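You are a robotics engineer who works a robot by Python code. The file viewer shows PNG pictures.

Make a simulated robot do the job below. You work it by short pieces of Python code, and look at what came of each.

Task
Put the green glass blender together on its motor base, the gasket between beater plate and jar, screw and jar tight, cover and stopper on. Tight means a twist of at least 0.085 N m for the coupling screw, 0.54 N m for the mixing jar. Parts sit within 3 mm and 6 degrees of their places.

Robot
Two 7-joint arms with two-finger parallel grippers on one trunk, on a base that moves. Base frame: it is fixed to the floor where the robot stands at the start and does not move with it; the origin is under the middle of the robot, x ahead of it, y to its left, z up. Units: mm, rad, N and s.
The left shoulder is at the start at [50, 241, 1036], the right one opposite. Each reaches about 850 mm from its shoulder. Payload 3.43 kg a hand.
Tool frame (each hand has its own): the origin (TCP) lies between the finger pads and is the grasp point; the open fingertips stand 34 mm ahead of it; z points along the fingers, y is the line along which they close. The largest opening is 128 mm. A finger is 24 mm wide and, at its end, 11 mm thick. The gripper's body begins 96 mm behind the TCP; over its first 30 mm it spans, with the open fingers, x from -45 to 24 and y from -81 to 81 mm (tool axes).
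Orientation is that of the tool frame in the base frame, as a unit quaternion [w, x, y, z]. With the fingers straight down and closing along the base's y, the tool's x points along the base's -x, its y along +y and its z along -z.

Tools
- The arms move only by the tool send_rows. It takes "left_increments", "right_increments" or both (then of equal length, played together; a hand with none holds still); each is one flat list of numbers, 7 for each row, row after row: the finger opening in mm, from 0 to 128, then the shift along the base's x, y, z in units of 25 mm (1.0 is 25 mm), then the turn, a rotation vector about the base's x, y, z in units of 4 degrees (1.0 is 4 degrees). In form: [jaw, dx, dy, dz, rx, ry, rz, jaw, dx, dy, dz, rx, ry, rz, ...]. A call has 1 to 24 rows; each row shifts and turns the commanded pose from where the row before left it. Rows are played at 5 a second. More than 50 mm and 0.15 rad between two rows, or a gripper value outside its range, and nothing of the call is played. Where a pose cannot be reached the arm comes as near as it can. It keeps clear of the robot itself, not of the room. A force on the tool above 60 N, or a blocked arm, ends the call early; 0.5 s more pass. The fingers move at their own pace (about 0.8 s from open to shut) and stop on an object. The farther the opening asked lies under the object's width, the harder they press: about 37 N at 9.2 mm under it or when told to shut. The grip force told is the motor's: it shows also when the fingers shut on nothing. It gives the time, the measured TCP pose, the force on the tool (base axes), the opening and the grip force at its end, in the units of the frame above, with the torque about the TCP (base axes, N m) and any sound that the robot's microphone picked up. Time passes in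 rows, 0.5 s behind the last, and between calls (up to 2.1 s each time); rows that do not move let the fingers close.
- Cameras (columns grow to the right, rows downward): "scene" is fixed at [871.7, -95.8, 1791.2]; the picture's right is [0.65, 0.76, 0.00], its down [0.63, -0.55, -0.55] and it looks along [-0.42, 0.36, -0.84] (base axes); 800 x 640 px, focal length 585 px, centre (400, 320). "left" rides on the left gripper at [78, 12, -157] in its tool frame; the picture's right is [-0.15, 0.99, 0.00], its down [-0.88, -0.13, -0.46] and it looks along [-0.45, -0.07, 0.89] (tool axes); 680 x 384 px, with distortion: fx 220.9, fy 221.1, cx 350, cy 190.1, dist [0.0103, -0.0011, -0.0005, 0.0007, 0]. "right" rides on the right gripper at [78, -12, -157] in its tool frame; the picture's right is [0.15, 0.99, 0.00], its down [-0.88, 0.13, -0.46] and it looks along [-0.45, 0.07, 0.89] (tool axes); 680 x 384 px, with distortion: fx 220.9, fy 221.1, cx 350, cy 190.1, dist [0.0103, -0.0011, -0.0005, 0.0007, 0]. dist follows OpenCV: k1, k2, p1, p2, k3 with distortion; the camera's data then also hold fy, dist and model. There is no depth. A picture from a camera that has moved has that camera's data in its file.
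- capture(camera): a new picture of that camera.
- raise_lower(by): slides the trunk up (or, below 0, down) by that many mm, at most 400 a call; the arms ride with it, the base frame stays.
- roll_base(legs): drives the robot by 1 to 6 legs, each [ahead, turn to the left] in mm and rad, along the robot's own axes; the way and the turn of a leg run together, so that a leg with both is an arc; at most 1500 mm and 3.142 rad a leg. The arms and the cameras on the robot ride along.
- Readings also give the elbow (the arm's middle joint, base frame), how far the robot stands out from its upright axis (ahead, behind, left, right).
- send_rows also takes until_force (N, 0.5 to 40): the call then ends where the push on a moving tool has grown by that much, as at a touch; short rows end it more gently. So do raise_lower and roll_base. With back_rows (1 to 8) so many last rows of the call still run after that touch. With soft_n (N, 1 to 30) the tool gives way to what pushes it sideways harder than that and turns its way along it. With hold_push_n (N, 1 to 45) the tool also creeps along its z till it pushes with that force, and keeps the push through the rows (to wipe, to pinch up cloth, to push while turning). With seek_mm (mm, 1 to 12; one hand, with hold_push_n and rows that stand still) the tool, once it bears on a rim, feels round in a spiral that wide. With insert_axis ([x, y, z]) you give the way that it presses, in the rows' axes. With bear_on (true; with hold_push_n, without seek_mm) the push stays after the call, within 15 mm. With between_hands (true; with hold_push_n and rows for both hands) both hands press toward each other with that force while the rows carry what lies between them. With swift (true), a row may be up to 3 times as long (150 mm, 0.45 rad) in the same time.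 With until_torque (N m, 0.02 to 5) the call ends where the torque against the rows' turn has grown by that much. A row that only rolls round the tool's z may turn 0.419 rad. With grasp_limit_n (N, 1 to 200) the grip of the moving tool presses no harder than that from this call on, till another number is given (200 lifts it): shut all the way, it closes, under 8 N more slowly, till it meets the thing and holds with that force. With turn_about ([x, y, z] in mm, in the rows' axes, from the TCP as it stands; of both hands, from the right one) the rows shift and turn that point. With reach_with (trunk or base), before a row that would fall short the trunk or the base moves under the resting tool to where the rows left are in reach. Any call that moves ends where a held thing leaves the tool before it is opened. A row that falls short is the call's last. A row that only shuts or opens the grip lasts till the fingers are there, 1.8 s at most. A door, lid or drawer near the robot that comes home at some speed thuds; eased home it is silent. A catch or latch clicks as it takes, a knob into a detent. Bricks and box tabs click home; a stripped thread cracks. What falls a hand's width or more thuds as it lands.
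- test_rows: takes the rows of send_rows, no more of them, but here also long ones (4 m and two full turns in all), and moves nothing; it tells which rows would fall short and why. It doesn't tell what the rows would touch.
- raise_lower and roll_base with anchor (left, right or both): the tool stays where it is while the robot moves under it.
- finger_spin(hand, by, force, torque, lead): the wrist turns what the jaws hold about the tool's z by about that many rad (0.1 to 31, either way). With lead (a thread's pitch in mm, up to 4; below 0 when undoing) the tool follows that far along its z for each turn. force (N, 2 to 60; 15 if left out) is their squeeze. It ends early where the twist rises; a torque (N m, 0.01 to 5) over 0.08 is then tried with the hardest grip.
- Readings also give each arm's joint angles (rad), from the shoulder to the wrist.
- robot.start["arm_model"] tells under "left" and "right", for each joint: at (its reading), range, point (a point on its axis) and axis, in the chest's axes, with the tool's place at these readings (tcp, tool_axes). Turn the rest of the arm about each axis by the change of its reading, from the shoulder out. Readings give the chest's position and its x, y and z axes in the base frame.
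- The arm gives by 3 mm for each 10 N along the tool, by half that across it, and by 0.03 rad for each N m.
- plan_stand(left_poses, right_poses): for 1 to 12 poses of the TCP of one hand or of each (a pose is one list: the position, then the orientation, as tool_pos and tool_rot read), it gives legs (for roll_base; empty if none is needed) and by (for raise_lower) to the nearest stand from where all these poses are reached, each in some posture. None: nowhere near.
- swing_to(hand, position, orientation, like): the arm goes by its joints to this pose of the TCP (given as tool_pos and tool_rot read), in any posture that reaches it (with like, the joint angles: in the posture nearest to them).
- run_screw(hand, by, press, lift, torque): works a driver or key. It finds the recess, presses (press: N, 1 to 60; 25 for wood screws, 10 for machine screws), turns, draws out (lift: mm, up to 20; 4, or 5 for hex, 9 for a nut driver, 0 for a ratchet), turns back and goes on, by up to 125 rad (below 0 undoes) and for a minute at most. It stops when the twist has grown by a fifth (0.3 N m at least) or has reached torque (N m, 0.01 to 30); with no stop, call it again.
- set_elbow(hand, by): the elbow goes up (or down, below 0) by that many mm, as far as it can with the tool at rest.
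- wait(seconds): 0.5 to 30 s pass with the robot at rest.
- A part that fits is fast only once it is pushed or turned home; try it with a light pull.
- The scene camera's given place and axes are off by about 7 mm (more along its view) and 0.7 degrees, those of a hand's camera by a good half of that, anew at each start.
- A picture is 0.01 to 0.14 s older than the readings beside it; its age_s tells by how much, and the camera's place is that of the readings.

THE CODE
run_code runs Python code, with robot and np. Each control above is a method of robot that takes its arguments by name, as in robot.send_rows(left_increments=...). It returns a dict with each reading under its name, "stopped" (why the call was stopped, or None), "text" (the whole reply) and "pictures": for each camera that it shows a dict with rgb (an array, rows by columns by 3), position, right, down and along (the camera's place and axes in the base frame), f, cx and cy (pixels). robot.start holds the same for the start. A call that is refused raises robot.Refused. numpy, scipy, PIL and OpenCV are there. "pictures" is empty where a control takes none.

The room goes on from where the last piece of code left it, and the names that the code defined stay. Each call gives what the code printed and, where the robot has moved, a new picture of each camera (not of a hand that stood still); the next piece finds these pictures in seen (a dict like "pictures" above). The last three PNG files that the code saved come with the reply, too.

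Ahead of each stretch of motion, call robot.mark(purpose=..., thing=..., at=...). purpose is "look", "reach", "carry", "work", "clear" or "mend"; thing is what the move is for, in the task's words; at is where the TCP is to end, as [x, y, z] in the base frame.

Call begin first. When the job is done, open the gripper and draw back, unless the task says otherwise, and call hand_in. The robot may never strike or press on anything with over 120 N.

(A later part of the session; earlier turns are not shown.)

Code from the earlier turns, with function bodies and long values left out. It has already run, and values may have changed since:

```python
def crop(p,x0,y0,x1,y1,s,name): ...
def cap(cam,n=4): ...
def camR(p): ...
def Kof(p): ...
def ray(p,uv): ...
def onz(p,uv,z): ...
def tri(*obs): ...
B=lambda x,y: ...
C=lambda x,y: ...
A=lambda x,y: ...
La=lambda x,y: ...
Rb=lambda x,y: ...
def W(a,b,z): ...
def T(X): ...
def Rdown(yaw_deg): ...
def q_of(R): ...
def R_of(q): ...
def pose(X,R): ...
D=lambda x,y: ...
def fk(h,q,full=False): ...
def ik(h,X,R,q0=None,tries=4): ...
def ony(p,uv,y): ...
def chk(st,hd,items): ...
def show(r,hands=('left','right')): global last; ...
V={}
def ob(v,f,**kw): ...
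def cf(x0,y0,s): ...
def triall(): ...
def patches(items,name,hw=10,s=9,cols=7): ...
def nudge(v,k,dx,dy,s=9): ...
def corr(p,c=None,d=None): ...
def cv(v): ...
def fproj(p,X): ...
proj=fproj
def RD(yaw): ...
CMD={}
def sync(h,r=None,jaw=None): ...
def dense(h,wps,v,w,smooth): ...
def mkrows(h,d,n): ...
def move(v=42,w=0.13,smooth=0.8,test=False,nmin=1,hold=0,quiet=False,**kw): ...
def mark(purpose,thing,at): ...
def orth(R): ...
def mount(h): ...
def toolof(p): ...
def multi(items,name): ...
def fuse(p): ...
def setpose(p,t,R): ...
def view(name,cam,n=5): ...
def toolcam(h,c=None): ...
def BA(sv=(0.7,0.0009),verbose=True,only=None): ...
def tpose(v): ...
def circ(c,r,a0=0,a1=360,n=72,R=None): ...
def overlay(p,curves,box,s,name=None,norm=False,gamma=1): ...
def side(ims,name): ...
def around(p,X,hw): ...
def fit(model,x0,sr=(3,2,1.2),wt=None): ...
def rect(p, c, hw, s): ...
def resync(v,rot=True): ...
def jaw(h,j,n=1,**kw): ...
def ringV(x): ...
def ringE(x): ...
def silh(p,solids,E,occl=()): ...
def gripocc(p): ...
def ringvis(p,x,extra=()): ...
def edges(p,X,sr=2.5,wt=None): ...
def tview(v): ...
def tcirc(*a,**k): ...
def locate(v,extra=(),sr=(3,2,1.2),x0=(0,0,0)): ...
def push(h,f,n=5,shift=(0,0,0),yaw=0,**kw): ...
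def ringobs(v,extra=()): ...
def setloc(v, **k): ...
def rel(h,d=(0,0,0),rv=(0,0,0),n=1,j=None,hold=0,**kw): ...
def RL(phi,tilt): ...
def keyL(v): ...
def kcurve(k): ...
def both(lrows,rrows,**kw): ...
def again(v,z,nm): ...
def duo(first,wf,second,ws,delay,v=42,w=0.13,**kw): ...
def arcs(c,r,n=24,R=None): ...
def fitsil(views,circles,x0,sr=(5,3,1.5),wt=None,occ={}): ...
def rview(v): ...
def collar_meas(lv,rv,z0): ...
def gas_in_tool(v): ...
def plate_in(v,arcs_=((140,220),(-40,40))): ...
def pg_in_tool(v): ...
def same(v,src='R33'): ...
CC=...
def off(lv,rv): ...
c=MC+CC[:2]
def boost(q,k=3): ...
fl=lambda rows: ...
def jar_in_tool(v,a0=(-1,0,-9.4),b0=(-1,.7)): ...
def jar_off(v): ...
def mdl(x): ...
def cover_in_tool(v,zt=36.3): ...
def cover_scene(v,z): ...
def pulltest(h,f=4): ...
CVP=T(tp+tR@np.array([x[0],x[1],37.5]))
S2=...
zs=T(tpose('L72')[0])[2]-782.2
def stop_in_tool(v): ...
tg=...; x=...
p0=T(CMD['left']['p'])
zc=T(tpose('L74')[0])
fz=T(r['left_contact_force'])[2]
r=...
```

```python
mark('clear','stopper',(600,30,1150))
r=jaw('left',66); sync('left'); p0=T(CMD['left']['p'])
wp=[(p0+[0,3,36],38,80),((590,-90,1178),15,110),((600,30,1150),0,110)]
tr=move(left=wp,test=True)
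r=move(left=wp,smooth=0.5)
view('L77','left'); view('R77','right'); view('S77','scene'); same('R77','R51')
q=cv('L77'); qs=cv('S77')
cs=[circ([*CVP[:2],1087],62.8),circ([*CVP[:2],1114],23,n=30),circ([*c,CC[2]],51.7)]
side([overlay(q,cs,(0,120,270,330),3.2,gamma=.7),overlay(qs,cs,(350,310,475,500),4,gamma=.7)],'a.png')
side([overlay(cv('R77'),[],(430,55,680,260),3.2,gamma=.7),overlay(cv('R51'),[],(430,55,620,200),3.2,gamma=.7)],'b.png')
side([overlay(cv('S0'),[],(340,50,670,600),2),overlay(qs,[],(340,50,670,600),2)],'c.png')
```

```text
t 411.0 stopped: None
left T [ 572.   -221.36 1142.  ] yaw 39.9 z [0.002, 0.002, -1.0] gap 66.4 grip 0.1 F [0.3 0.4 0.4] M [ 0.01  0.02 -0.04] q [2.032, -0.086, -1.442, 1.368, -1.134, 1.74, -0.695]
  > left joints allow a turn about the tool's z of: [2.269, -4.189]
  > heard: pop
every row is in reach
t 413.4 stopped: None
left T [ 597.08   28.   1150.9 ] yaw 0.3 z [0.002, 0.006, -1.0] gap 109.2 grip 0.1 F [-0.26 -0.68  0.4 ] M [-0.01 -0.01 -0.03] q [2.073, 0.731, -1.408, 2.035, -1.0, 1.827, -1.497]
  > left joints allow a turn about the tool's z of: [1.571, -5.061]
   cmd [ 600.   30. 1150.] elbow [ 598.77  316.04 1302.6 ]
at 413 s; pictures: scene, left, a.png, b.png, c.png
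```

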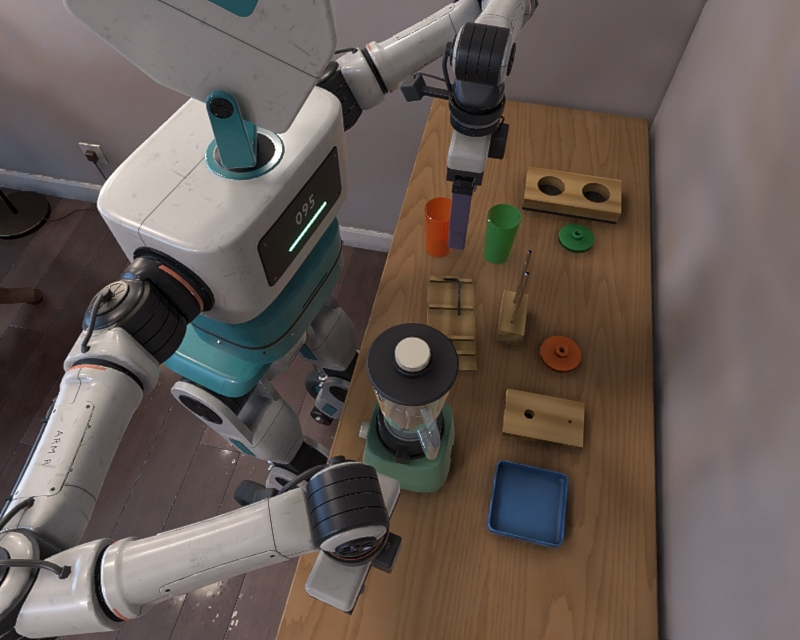

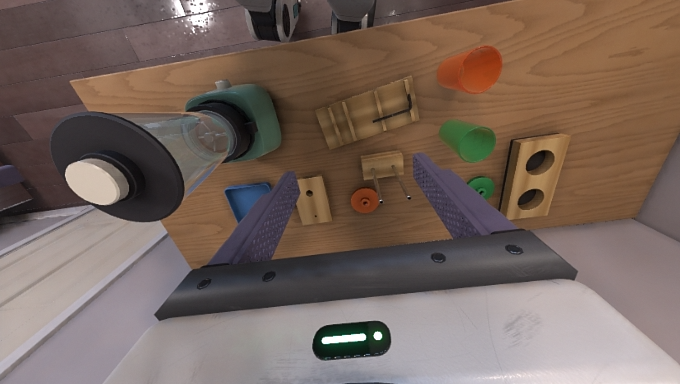

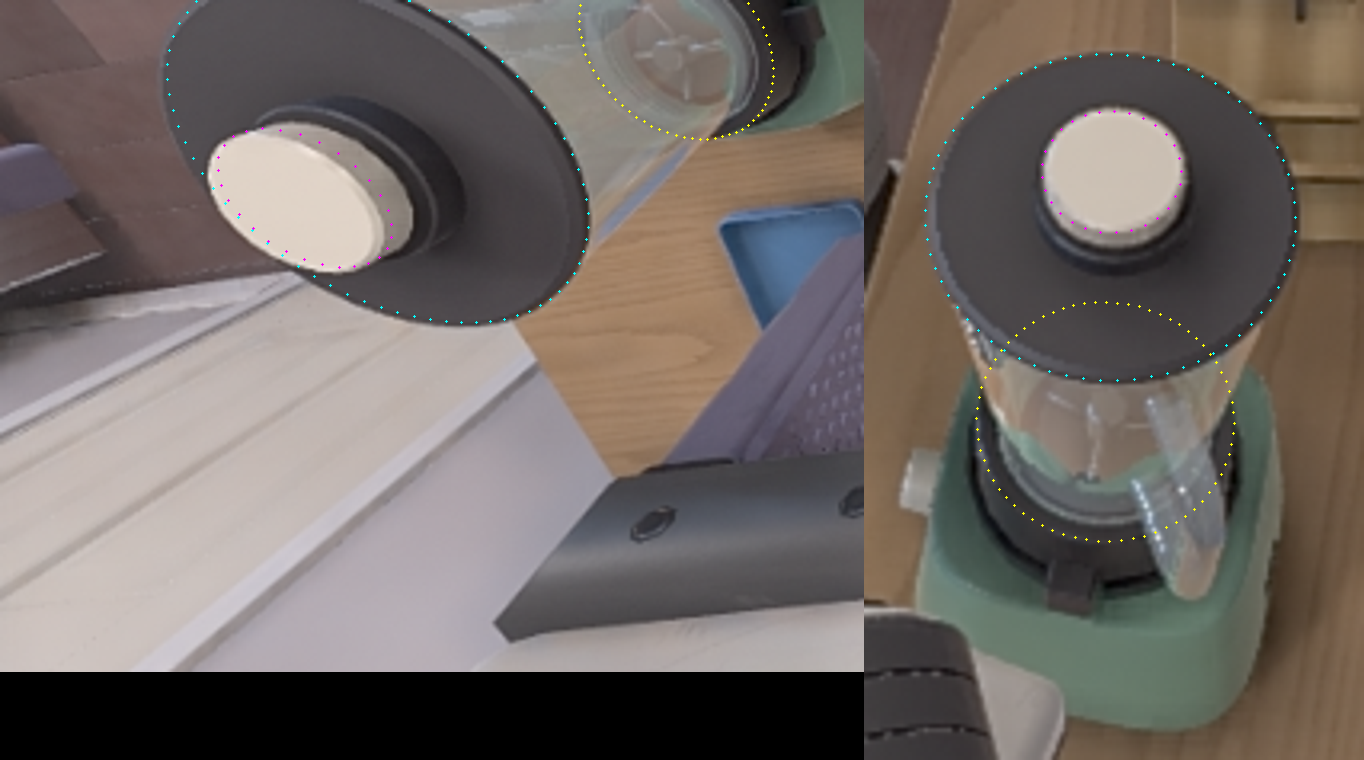

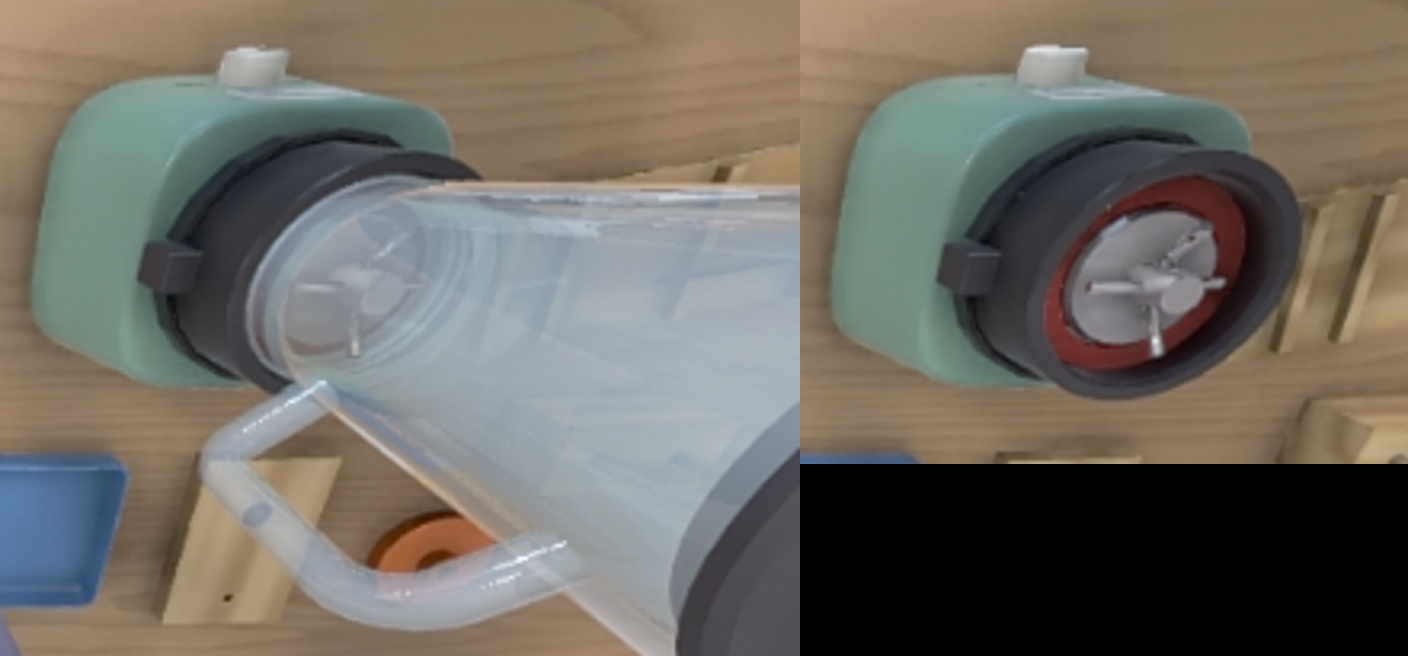

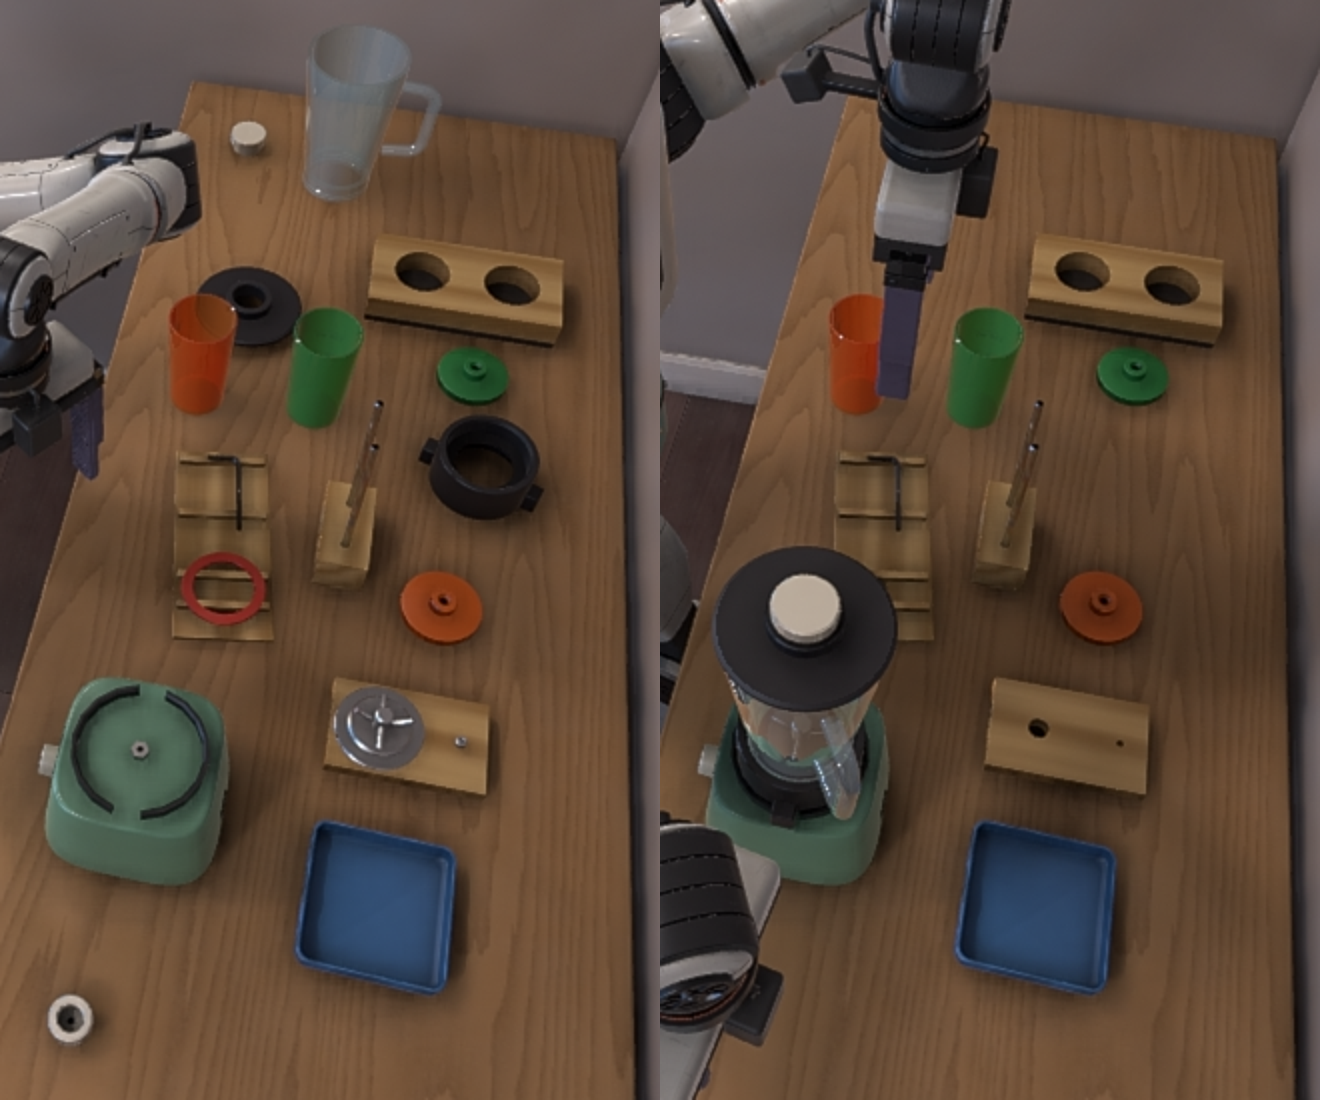

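```python
from PIL import Image
ps=robot.capture(camera='scene')['pictures']['scene']
pl=robot.capture(camera='left')['pictures']['left']
pr=robot.capture(camera='right')['pictures']['right']
Image.fromarray(ps['rgb']).save('s.png')
Image.fromarray(np.vstack([pl['rgb'],pr['rgb']])).resize((1020,1152)).save('h.png')
print(list(V.keys())[-15:])
```

```text
['S69', 'L70', 'L71', 'S71', 'L72', 'L73', 'S73', 'L74', 'L75', 'S75', 'L76', 'S76', 'L77', 'R77', 'S77']
at 413 s; pictures: s.png, h.png
```

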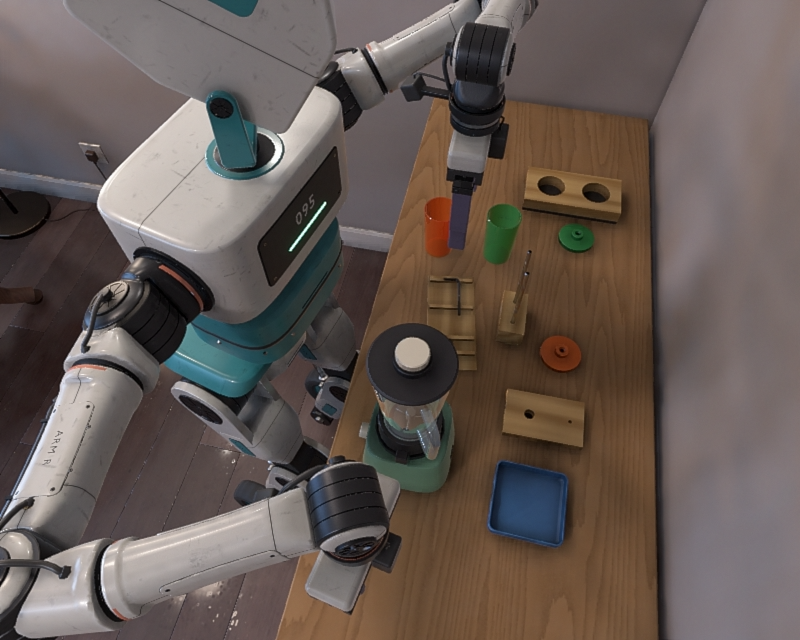

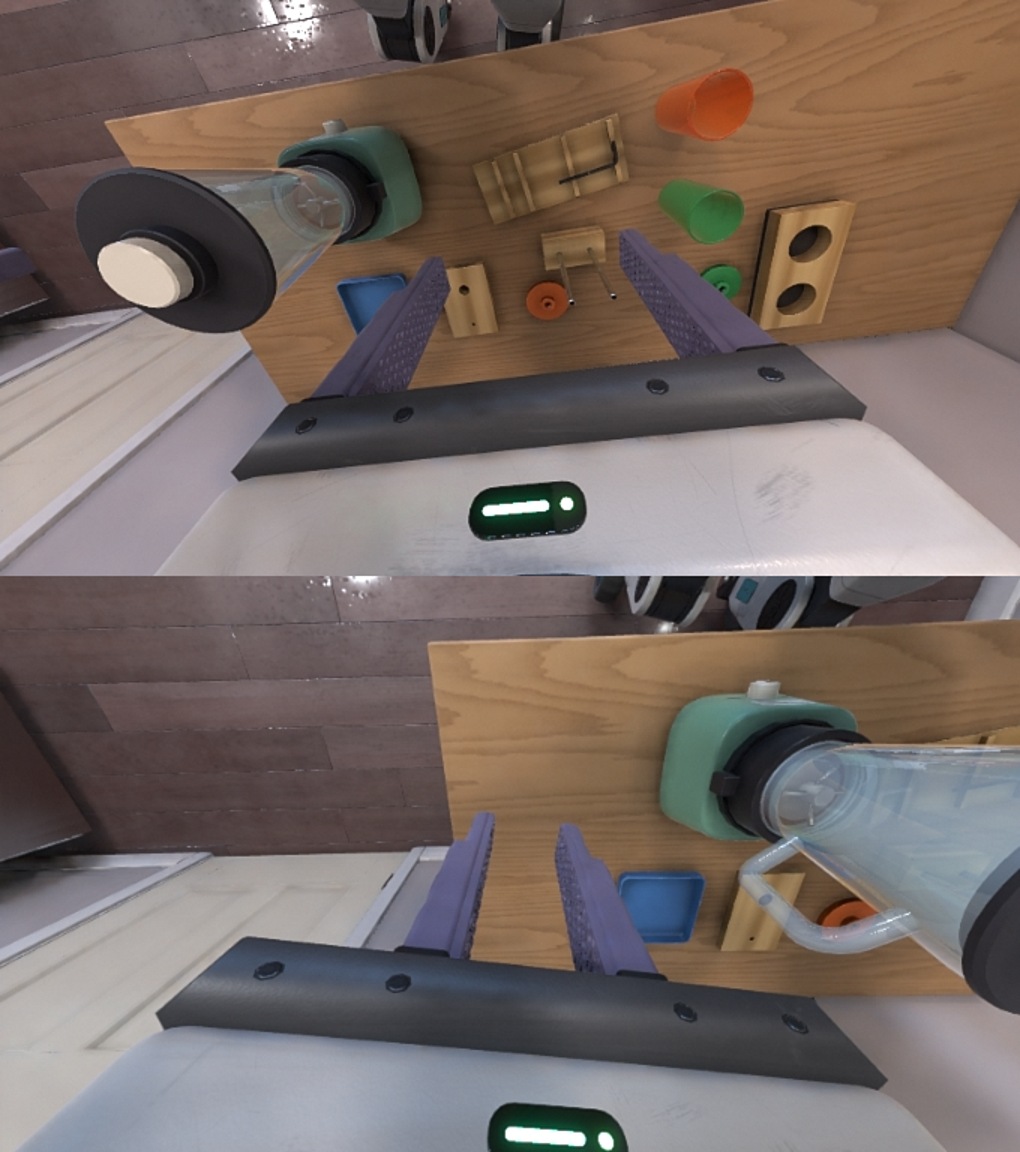

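```python
resync('L77')
mark('mend','stopper',(571.7,-221.4,1143.5))
r=move(left=[((590,-90,1178),15,80),((571.7,-221.4,1176),40,64),((571.7,-221.4,1162),40,64)])
p=view('L78','left'); print(T(tpose('L78')[0]))
q=cv('L78')
cs=[circ([CVP[0],CVP[1],1114.5],22.5),circ([CVP[0],CVP[1],1089],64)]
uv=proj(q,cs[0]); print(uv.min(0),uv.max(0))
overlay(q,cs,(240,70,480,290),4,'a.png')
```

```text
resync [-2.67 -2.34  1.88] [ 4.38 -2.22  5.92]
t 415.7 stopped: None
left T [ 573.65 -219.35 1160.8 ] yaw 39.8 z [0.0, -0.002, -1.0] gap 65.2 grip 0.0 F [-0.72 -0.46 -0.3 ] M [ 0.   -0.01  0.  ] q [2.178, -0.073, -1.566, 1.332, -0.97, 1.667, -0.784]
  > left joints allow a turn about the tool's z of: [2.269, -3.665]
   cmd [ 571.7 -221.4 1162. ] elbow [ 585.53   78.16 1355.5 ]
[ 573.92 -219.66 1161.93]
[331.42 144.37] [376.75 187.18]
at 416 s; pictures: scene, left, a.png
```

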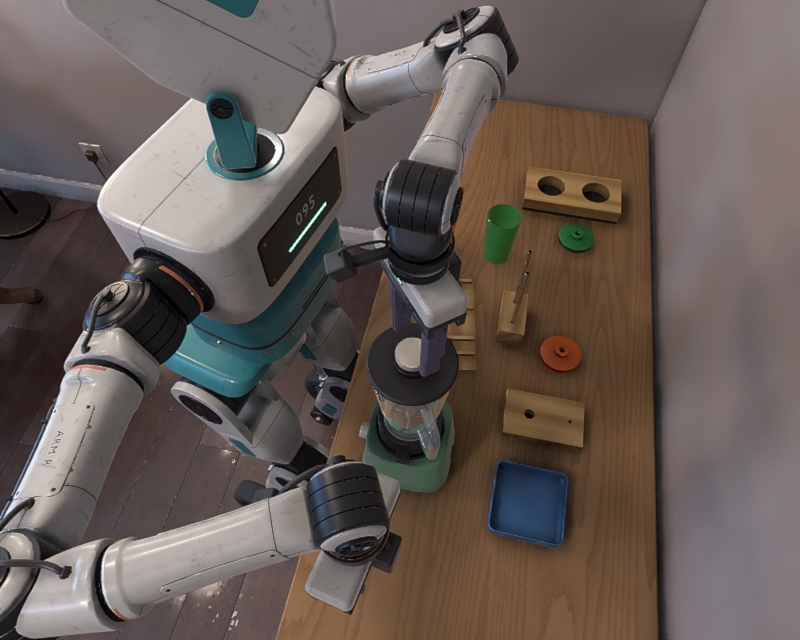

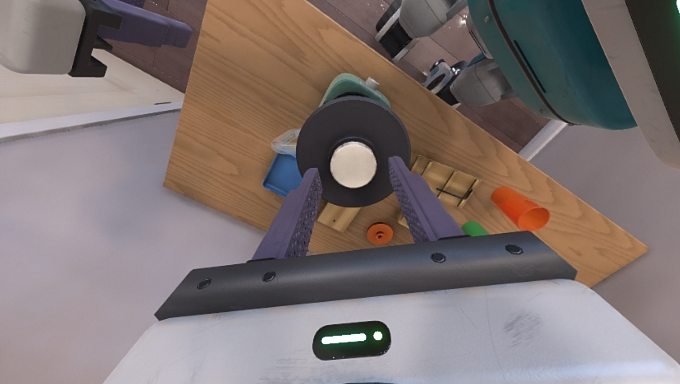

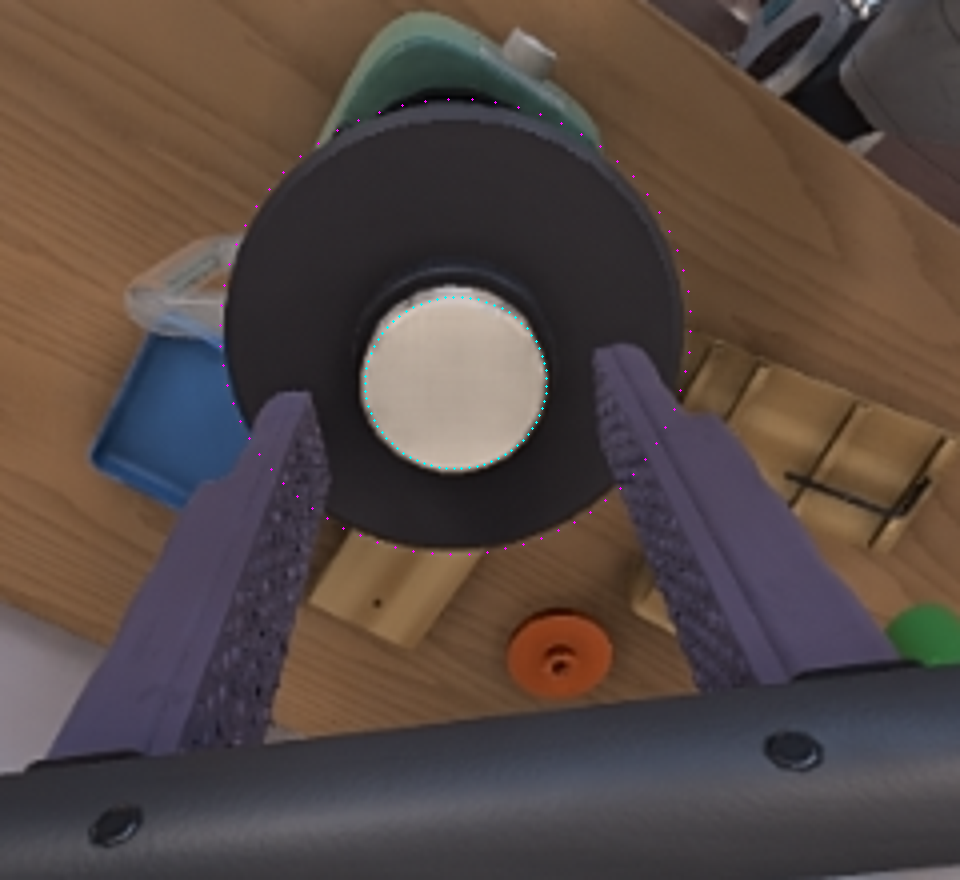

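```python
print(zs)
for v in ['L71','L72','L73','L74','L75','L76']:
    try:
        print(v,T(tpose(v)[0]),V[v]['cmd']['j']); stop_in_tool(v)
    except Exception as e: print(v,e)
q=tview('L78')
for z0 in (46.5,47.5,48.5):
    x,e=fit(lambda x:[(q,tcirc([x[0],x[1],z0+0.7],x[2],110,250,40)),(q,tcirc([x[0],x[1],z0+10],x[2],-55,55,30))],[2,0,23],(3,2,1.2)); print(z0,x,e)
t,R=tpose('L78'); print(T(t+R@np.array([x[0],x[1],47.5])))
```

```text
28.586392543680518
L71 [525.96 692.11 837.37] 68.0
L71 stopper [ 2.5   1.06 23.88] 0.020321094356024604
L72 [525.05 691.27 810.79] 0
L72 stopper [-0.2   0.11 22.9 ] 0.16903964501995994
L73 [ 571.01 -220.83 1161.16] 0.0
L73 stopper [-0.25  0.07 23.18] 0.11446294044923558
L74 [ 572.28 -221.54 1150.58] 0.0
L74 stopper [-0.31  0.06 23.14] 0.10005835137222917
L75 [ 572.02 -221.22 1142.95] 0.0
L75 stopper [-0.33  0.05 23.15] 0.08859531115853471
L76 [ 571.64 -222.51 1143.11] 0.0
L76 stopper [-0.32  0.04 23.14] 0.09549327979307405
46.5 [ 2.89 -0.24 22.97] 0.09542719656152521
47.5 [ 2.52 -0.29 23.08] 0.10274417555331553
48.5 [ 2.15 -0.32 23.2 ] 0.10149503756529082
[ 572.48 -221.38 1114.43]
at 416 s; pictures: none, as the robot has not moved
```

```python
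resync('L78',rot=False)
r=move(left=[((572.3,-221.35,1143.2),None,58)],v=14)
p=view('L79','left'); print(T(tpose('L79')[0])); x=stop_in_tool('L79')
if abs(x[1])<0.8 and abs(x[0])<2:
    r=jaw('left',0)
    p=view('L80','left'); print(T(tpose('L80')[0])); x=stop_in_tool('L80')
```

```text
resync [ 2.22  1.74 -0.07] [-2.03 -0.28 -3.87]
t 416.7 stopped: None
left T [ 572.12 -221.7  1141.7 ] yaw 39.8 z [0.0, -0.004, -1.0] gap 59.3 grip 0.0 F [0.5 0.5 1.3] M [-0.02  0.01  0.01] q [2.154, -0.072, -1.581, 1.374, -0.991, 1.628, -0.763]
  > left joints allow a turn about the tool's z of: [2.269, -3.665]
   cmd [ 572.3  -221.35 1143.2 ] elbow [ 588.8    76.68 1348.2 ]
[ 572.63 -221.52 1143.02]
L79 stopper [-0.23  0.47 23.16] 0.09303272964268362
t 417.9 stopped: None
left T [ 572.26 -221.68 1141.8 ] yaw 39.8 z [0.0, -0.004, -1.0] gap 44.5 grip 37.3 F [ 0.86 -0.02 -0.5 ] M [0.04 0.02 0.01] q [2.154, -0.072, -1.581, 1.374, -0.991, 1.628, -0.763]
  > left joints allow a turn about the tool's z of: [2.269, -3.665]
[ 572.77 -221.49 1143.15]
L80 stopper [-0.39  0.04 23.19] 0.09547178407261944
at 418 s; pictures: scene, left
```

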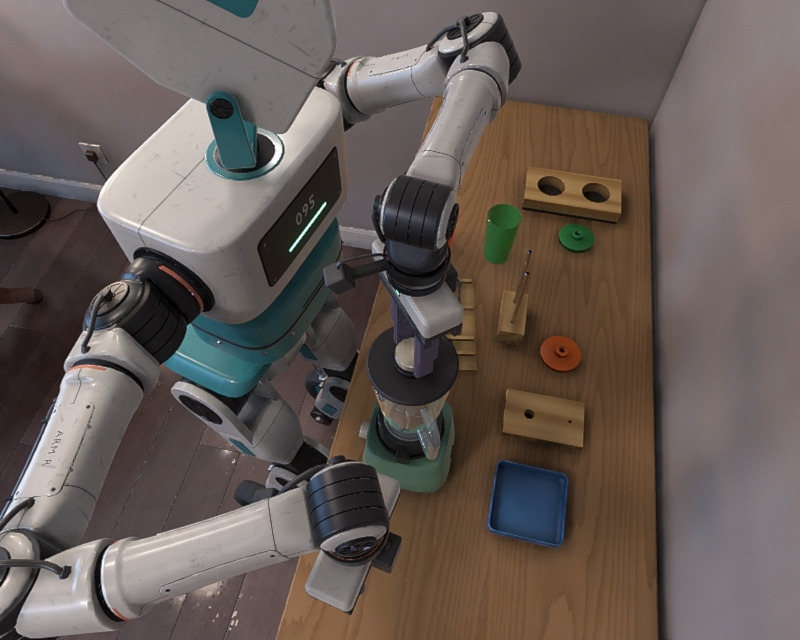

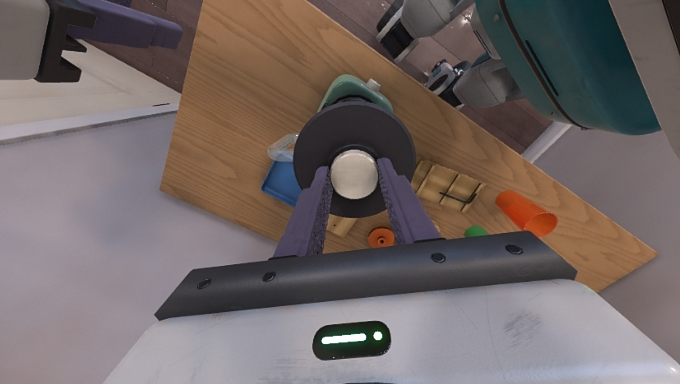

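```python
mark('mend','stopper',(572.3,-221.35,1161.2))
dz=[0.3]*5+[1,2,3,4,3.5,2,1]
rows=[]
for d in dz: rows+= [0.0,0,0,d/25,0,0,0]
r=robot.send_rows(left_increments=rows,until_force=3)
if not r['stopped']: CMD['left']['p']=CMD['left']['p']+np.array([0,0,sum(dz)])
else: sync('left',r)
show(r,('left',))
p=view('L81','left'); print(T(tpose('L81')[0])); x=stop_in_tool('L81')
s=view('S81','scene')
a=overlay(cv('L80'),[circ([CVP[0],CVP[1],1089],63)],(270,90,440,240),3)
b=overlay(cv('L81'),[circ([CVP[0],CVP[1],1089],63)],(270,90,440,240),3)
c=overlay(V['S81'],[],(340,290,490,440),3)
side([a,b,c],'a.png')
```

```text
t 420.6 stopped: None
left T [ 571.59 -220.92 1162.2 ] yaw 39.8 z [0.0, -0.004, -1.0] gap 44.5 grip 36.6 F [ 0.5 -0.  -0.3] M [ 0.03  0.   -0.02] q [2.176, -0.08, -1.559, 1.326, -0.976, 1.67, -0.78]
  > left joints allow a turn about the tool's z of: [2.269, -3.491]
[ 571.69 -221.06 1162.65]
L81 stopper [-0.29  0.13 23.28] 0.08942445295330201
at 421 s; pictures: scene, left, a.png
```

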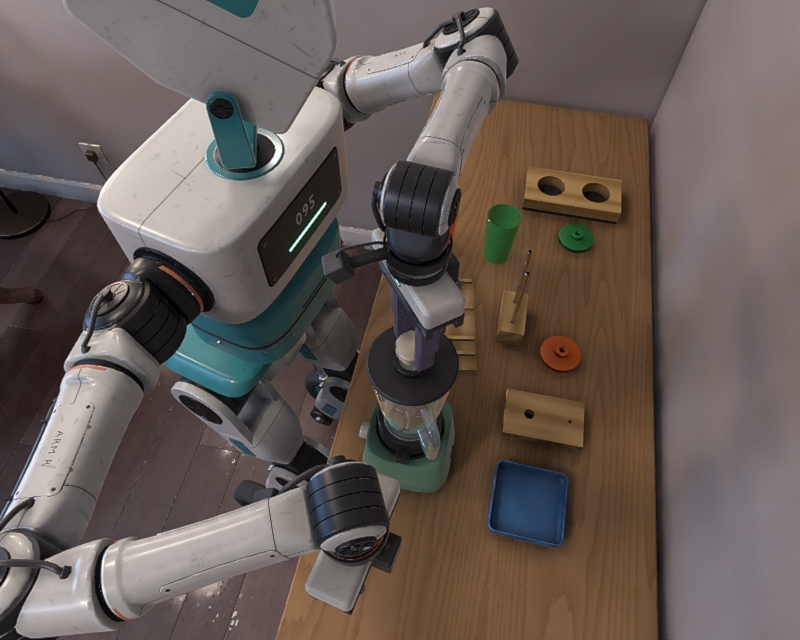

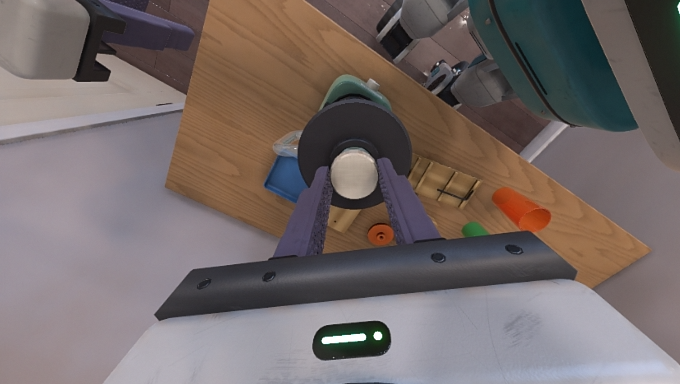

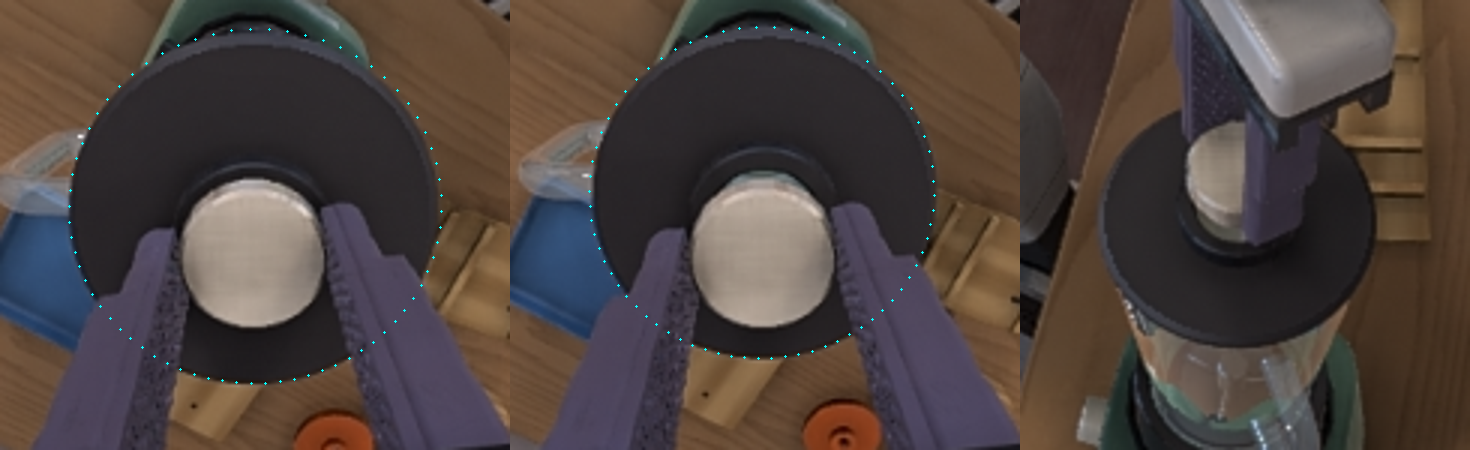

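```python
mark('mend','stopper',(572.1,-221.3,1142.5))
r=rel('left',(0,0,-19),n=7,until_force=4)
p=view('L82','left'); print(T(tpose('L82')[0])); x=stop_in_tool('L82')
```

```text
t 422.3 stopped: None
left T [ 572.43 -223.94 1142.7 ] yaw 39.8 z [-0.002, -0.004, -1.0] gap 44.5 grip 37.8 F [-1.39  2.31  0.6 ] M [ 0.06  0.02 -0.01] q [2.161, -0.075, -1.592, 1.365, -0.981, 1.625, -0.77]
  > left joints allow a turn about the tool's z of: [2.269, -3.665]
[ 572.36 -223.13 1144.2 ]
L82 stopper [-0.4   0.04 23.19] 0.09423962427387282
at 422 s; pictures: scene, left
```

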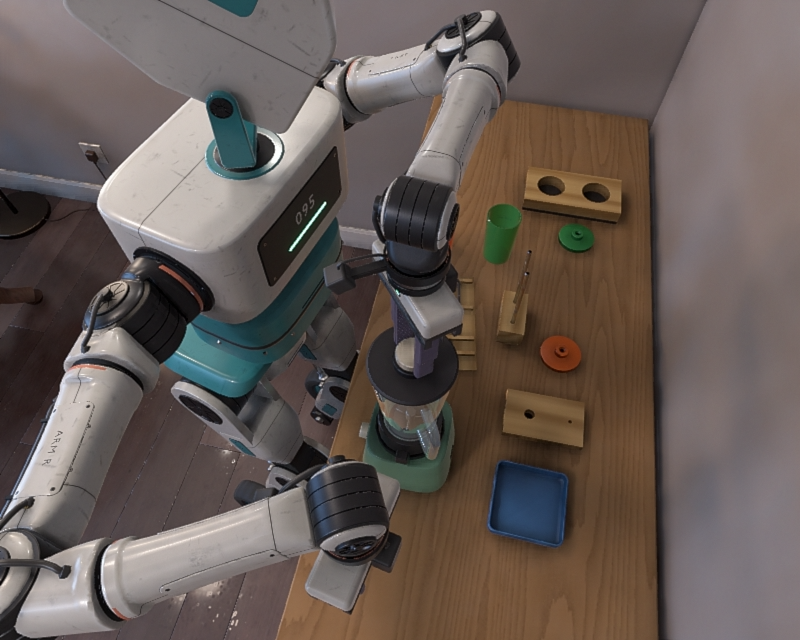

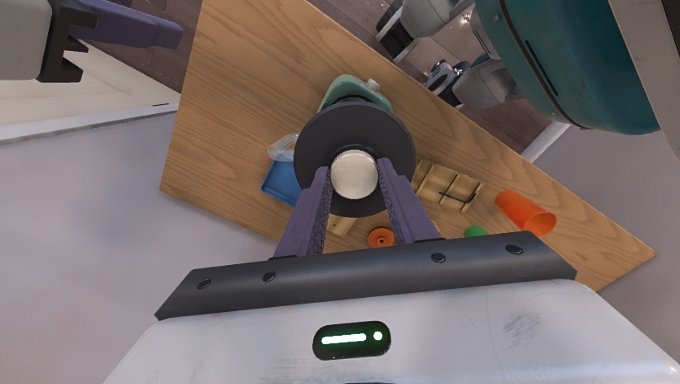

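```python
c0=dict(CMD['left']); print(T(c0['p']))
r=push('left',20,n=9,shift=(-0.3,0.5,0))
print(r['text'])
p=view('L83','left'); print(T(tpose('L83')[0])); x=stop_in_tool('L83')
```

```text
[ 572.3  -221.35 1142.2 ]
t 424.2 stopped: None
left T [ 572.28 -221.32 1142.2 ] yaw 39.8 z [0.002, -0.006, -1.0] gap 44.5 grip 36.9 F [ 0.49  2.14 18.4 ] M [ 0.23  0.07 -0.01] q [2.155, -0.072, -1.592, 1.374, -0.986, 1.618, -0.766]
  > left joints allow a turn about the tool's z of: [2.269, -3.665]
  > heard: snap
time_s: 424.2
left_tool_pos: [589.8, 169.2, 1142.2]
left_tool_rot: [0.001, -0.622, 0.783, -0.003]
left_contact_force: [-0.9, 2.0, 18.4]
left_moment: [0.14, 0.2, -0.01]
left_finger_gap: 44.5
left_grasp_force: 36.9
left_joint angles: [2.155, -0.072, -1.592, 1.374, -0.986, 1.618, -0.766]
left_elbow: [424.7, 417.7, 1351.0]
right_tool_pos: [736.1, -37.3, 1050.0]
right_tool_rot: [0.0, -0.237, 0.971, -0.001]
right_contact_force: [0.0, 0.0, 0.4]
right_moment: [-0.02, 0.0, 0.01]
right_finger_gap: 38.2
right_grasp_force: 0.1
right_joint angles: [1.969, 1.199, -1.709, 1.904, -1.358, 1.747, -2.487]
right_elbow: [593.4, -296.1, 1228.8]
left joints allow a turn about the tool's z of: [2.269, -3.665]
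trunk travel left (down, up): [-353.0, 49.0]
robot x, y, heading: [224.1, 112.9, 0.417]
stands out: [454.0, 280.0, 296.0, 587.0]
chest position: [222.5, 112.1, 1181.2]
chest axes: [[0.913, 0.4081, 0.0012], [-0.4081, 0.913, -0.0006], [-0.0013, 0.0001, 1.0]]
heard: snap
[ 572.43 -220.82 1142.67]
L83 stopper [-0.38  0.04 23.19] 0.0795227823817877
at 424 s; pictures: scene
```

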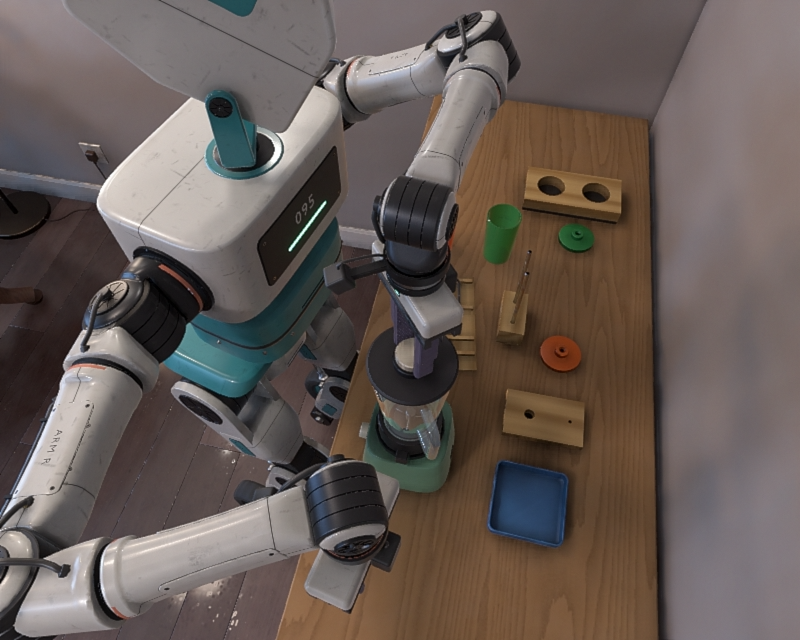

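```python
mark('work','stopper',(572.3,-221.2,1142.8))
r=rel('left',(0,0,5.0),n=3,hold=2)
print([l for l in r['text'].split('\n') if 'mean' in l or 'heard' in l])
```

```text
t 425.3 stopped: None
left T [ 572.3  -221.46 1142.2 ] yaw 39.6 z [0.0, -0.002, -1.0] gap 44.5 grip 36.5 F [0.59 2.44 9.1 ] M [0.09 0.03 0.02] q [2.155, -0.072, -1.59, 1.374, -0.986, 1.62, -0.764]
  > left joints allow a turn about the tool's z of: [2.269, -3.665]
['left_mean force: [-1.51, 1.44, 8.92]', 'right_mean force: [-0.06, -0.05, 0.06]']
at 425 s; pictures: scene
```

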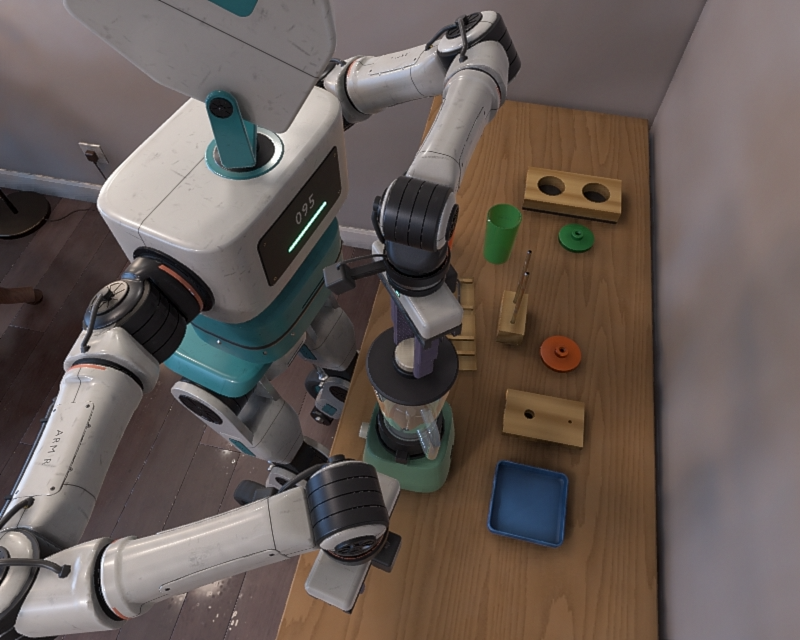

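```python
r=rel('left',(0,0.3,2.3),n=2,hold=2)
print(T(r['left_mean force']),[l for l in r['text'].split('\n') if 'heard' in l])
```

```text
t 426.2 stopped: None
left T [ 572.36 -221.38 1142.2 ] yaw 39.6 z [0.0, -0.002, -1.0] gap 44.5 grip 37.2 F [-0.46  0.22  4.  ] M [0.04 0.01 0.04] q [2.157, -0.07, -1.59, 1.377, -0.986, 1.618, -0.763]
  > left joints allow a turn about the tool's z of: [2.269, -3.665]
[0.22 0.57 4.23] []
at 426 s; pictures: scene
```

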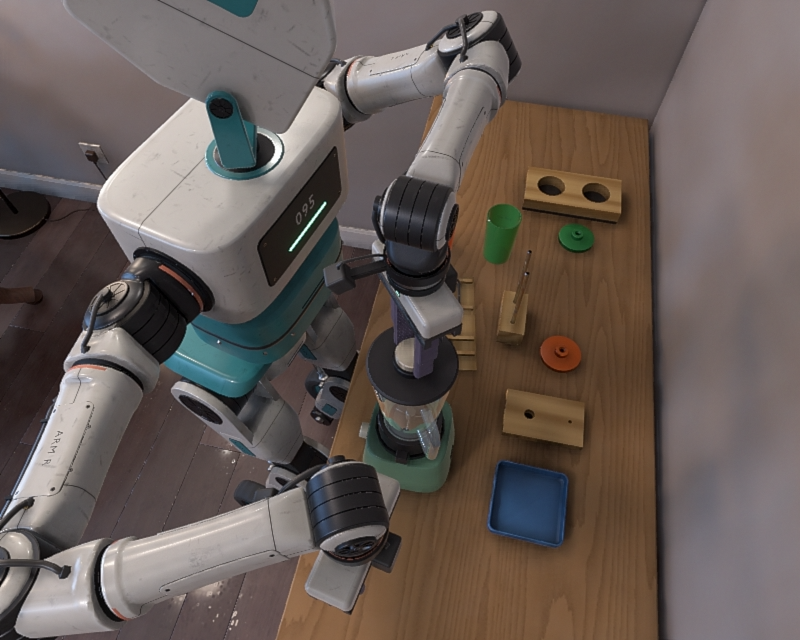

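```python
r=rel('left',(0,0.05,2.4),n=2,hold=2)
print(T(r['left_mean force']),[l for l in r['text'].split('\n') if 'heard' in l])
```

```text
t 427.1 stopped: None
left T [ 572.36 -221.38 1142.2 ] yaw 39.6 z [0.0, -0.002, -1.0] gap 44.5 grip 36.8 F [ 0.12 -0.34 -0.8 ] M [ 0.01 -0.01  0.  ] q [2.157, -0.07, -1.59, 1.379, -0.986, 1.62, -0.763]
  > left joints allow a turn about the tool's z of: [2.269, -3.665]
[ 0.22  0.08 -0.04] []
at 427 s; pictures: scene
```

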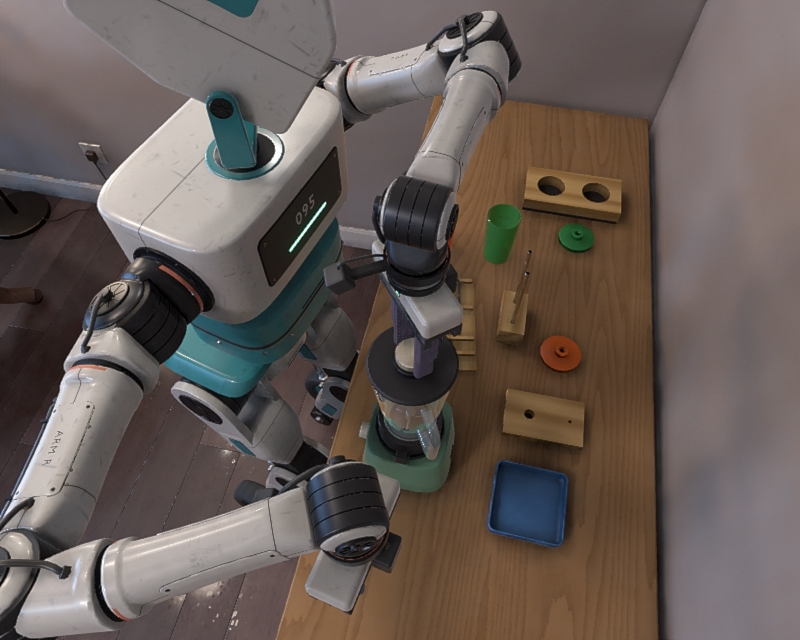

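```python
r=rel('left',(0,0,0.5),n=1,hold=3)
print(T(r['left_mean force']),[l for l in r['text'].split('\n') if 'heard' in l])
```

```text
t 428.0 stopped: None
left T [ 572.36 -221.38 1142.2 ] yaw 39.6 z [0.0, -0.002, -1.0] gap 44.5 grip 37.2 F [ 0.46  0.28 -4.4 ] M [-0.03 -0.    0.04] q [2.157, -0.07, -1.59, 1.377, -0.986, 1.62, -0.763]
  > left joints allow a turn about the tool's z of: [2.269, -3.665]
[-0.28 -0.19 -3.13] []
at 428 s; pictures: scene
```

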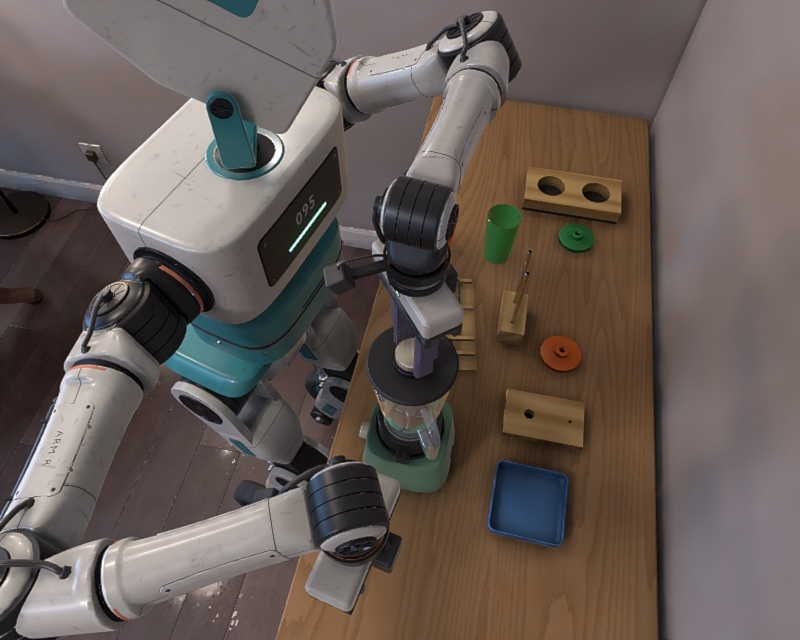

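```python
r=rel('left',(0,0,-1.6),n=1)
heard=[l for l in r['text'].split('\n') if 'heard' in l]; print(heard)
if not heard and r['left_contact_force'][2]>-1:
    mark('clear','stopper',(600,30,1150))
    r=jaw('left',64)
    print([l for l in r['text'].split('\n') if 'heard' in l])
    p=view('L84','left'); print(T(tpose('L84')[0])); x=stop_in_tool('L84')
```

```text
t 428.5 stopped: None
left T [ 572.36 -221.38 1142.2 ] yaw 39.6 z [0.0, -0.002, -1.0] gap 44.5 grip 37.1 F [-0.6  0.2  1.9] M [ 0.05 -0.01  0.02] q [2.155, -0.07, -1.59, 1.379, -0.988, 1.62, -0.763]
  > left joints allow a turn about the tool's z of: [2.269, -3.665]
[]
t 429.3 stopped: None
left T [ 572.64 -222.84 1140.7 ] yaw 39.6 z [0.0, -0.002, -1.0] gap 64.7 grip 0.1 F [ 0.56 -0.42  0.3 ] M [-0.01 -0.03 -0.01] q [2.155, -0.068, -1.59, 1.381, -0.988, 1.616, -0.761]
  > left joints allow a turn about the tool's z of: [2.269, -3.665]
[]
[ 571.77 -222.27 1140.95]
L84 stopper [-0.81 -0.02 23.29] 0.09121116309495021
at 429 s; pictures: scene, left
```

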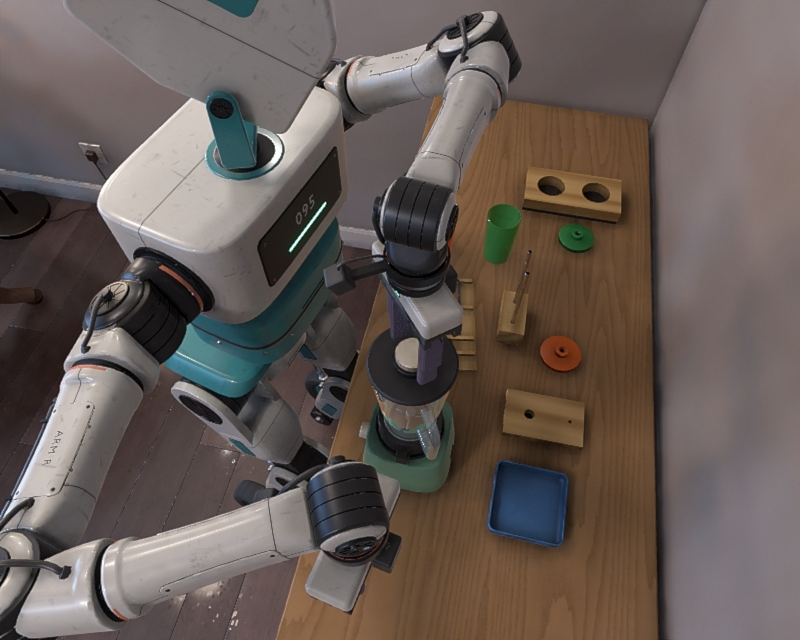

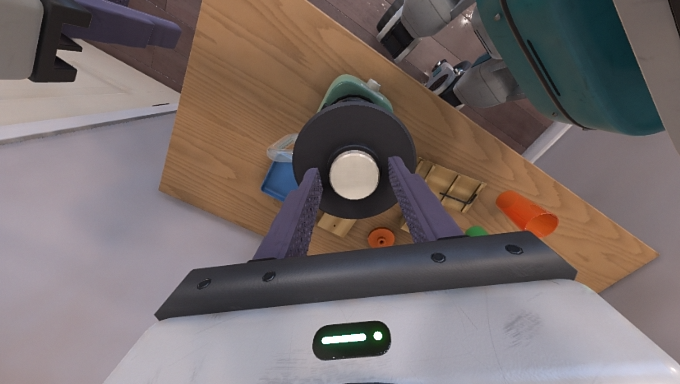

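```python
sync('left'); resync('L84',rot=False)
mark('clear','stopper',(598,10,1160))
r=move(left=[((572,-221.8,1182),39.6,72),((590,-90,1184),15,95),((598,10,1160),0,110)],v=36,smooth=0.45)
print([l for l in r['text'].split('\n') if 'heard' in l])
p=view('L85','left'); s=view('S85','scene'); pr=view('R85','right')
a=overlay(V['S77'],[],(330,300,500,510),4)
b=overlay(V['S85'],[],(330,300,500,510),4)
side([a,b],'a.png')
overlay(cv('L85'),[circ([CVP[0],CVP[1],1114],22.8),circ([CVP[0],CVP[1],1089],62)],(30,50,330,260),4,'b.png')
side([Image.fromarray(robot.start['pictures']['scene']['rgb']),Image.fromarray(np.asarray(V['S85']['rgb']).astype('uint8'))],'c.png')
```

```text
resync [-0.87  0.57  0.25] [-1.91  0.47  0.4 ]
t 431.9 stopped: None
left T [ 598.32   10.26 1160.  ] yaw 0.4 z [-0.001, -0.004, -1.0] gap 109.5 grip 0.2 F [ 0.72 -0.04  0.8 ] M [-0.04  0.02  0.  ] q [2.079, 0.667, -1.401, 1.977, -0.993, 1.829, -1.485]
  > left joints allow a turn about the tool's z of: [1.571, -5.061]
   cmd [ 598.   10. 1160.] elbow [ 604.98  297.41 1308.4 ]
[]
at 432 s; pictures: scene, left, a.png, b.png, c.png
```

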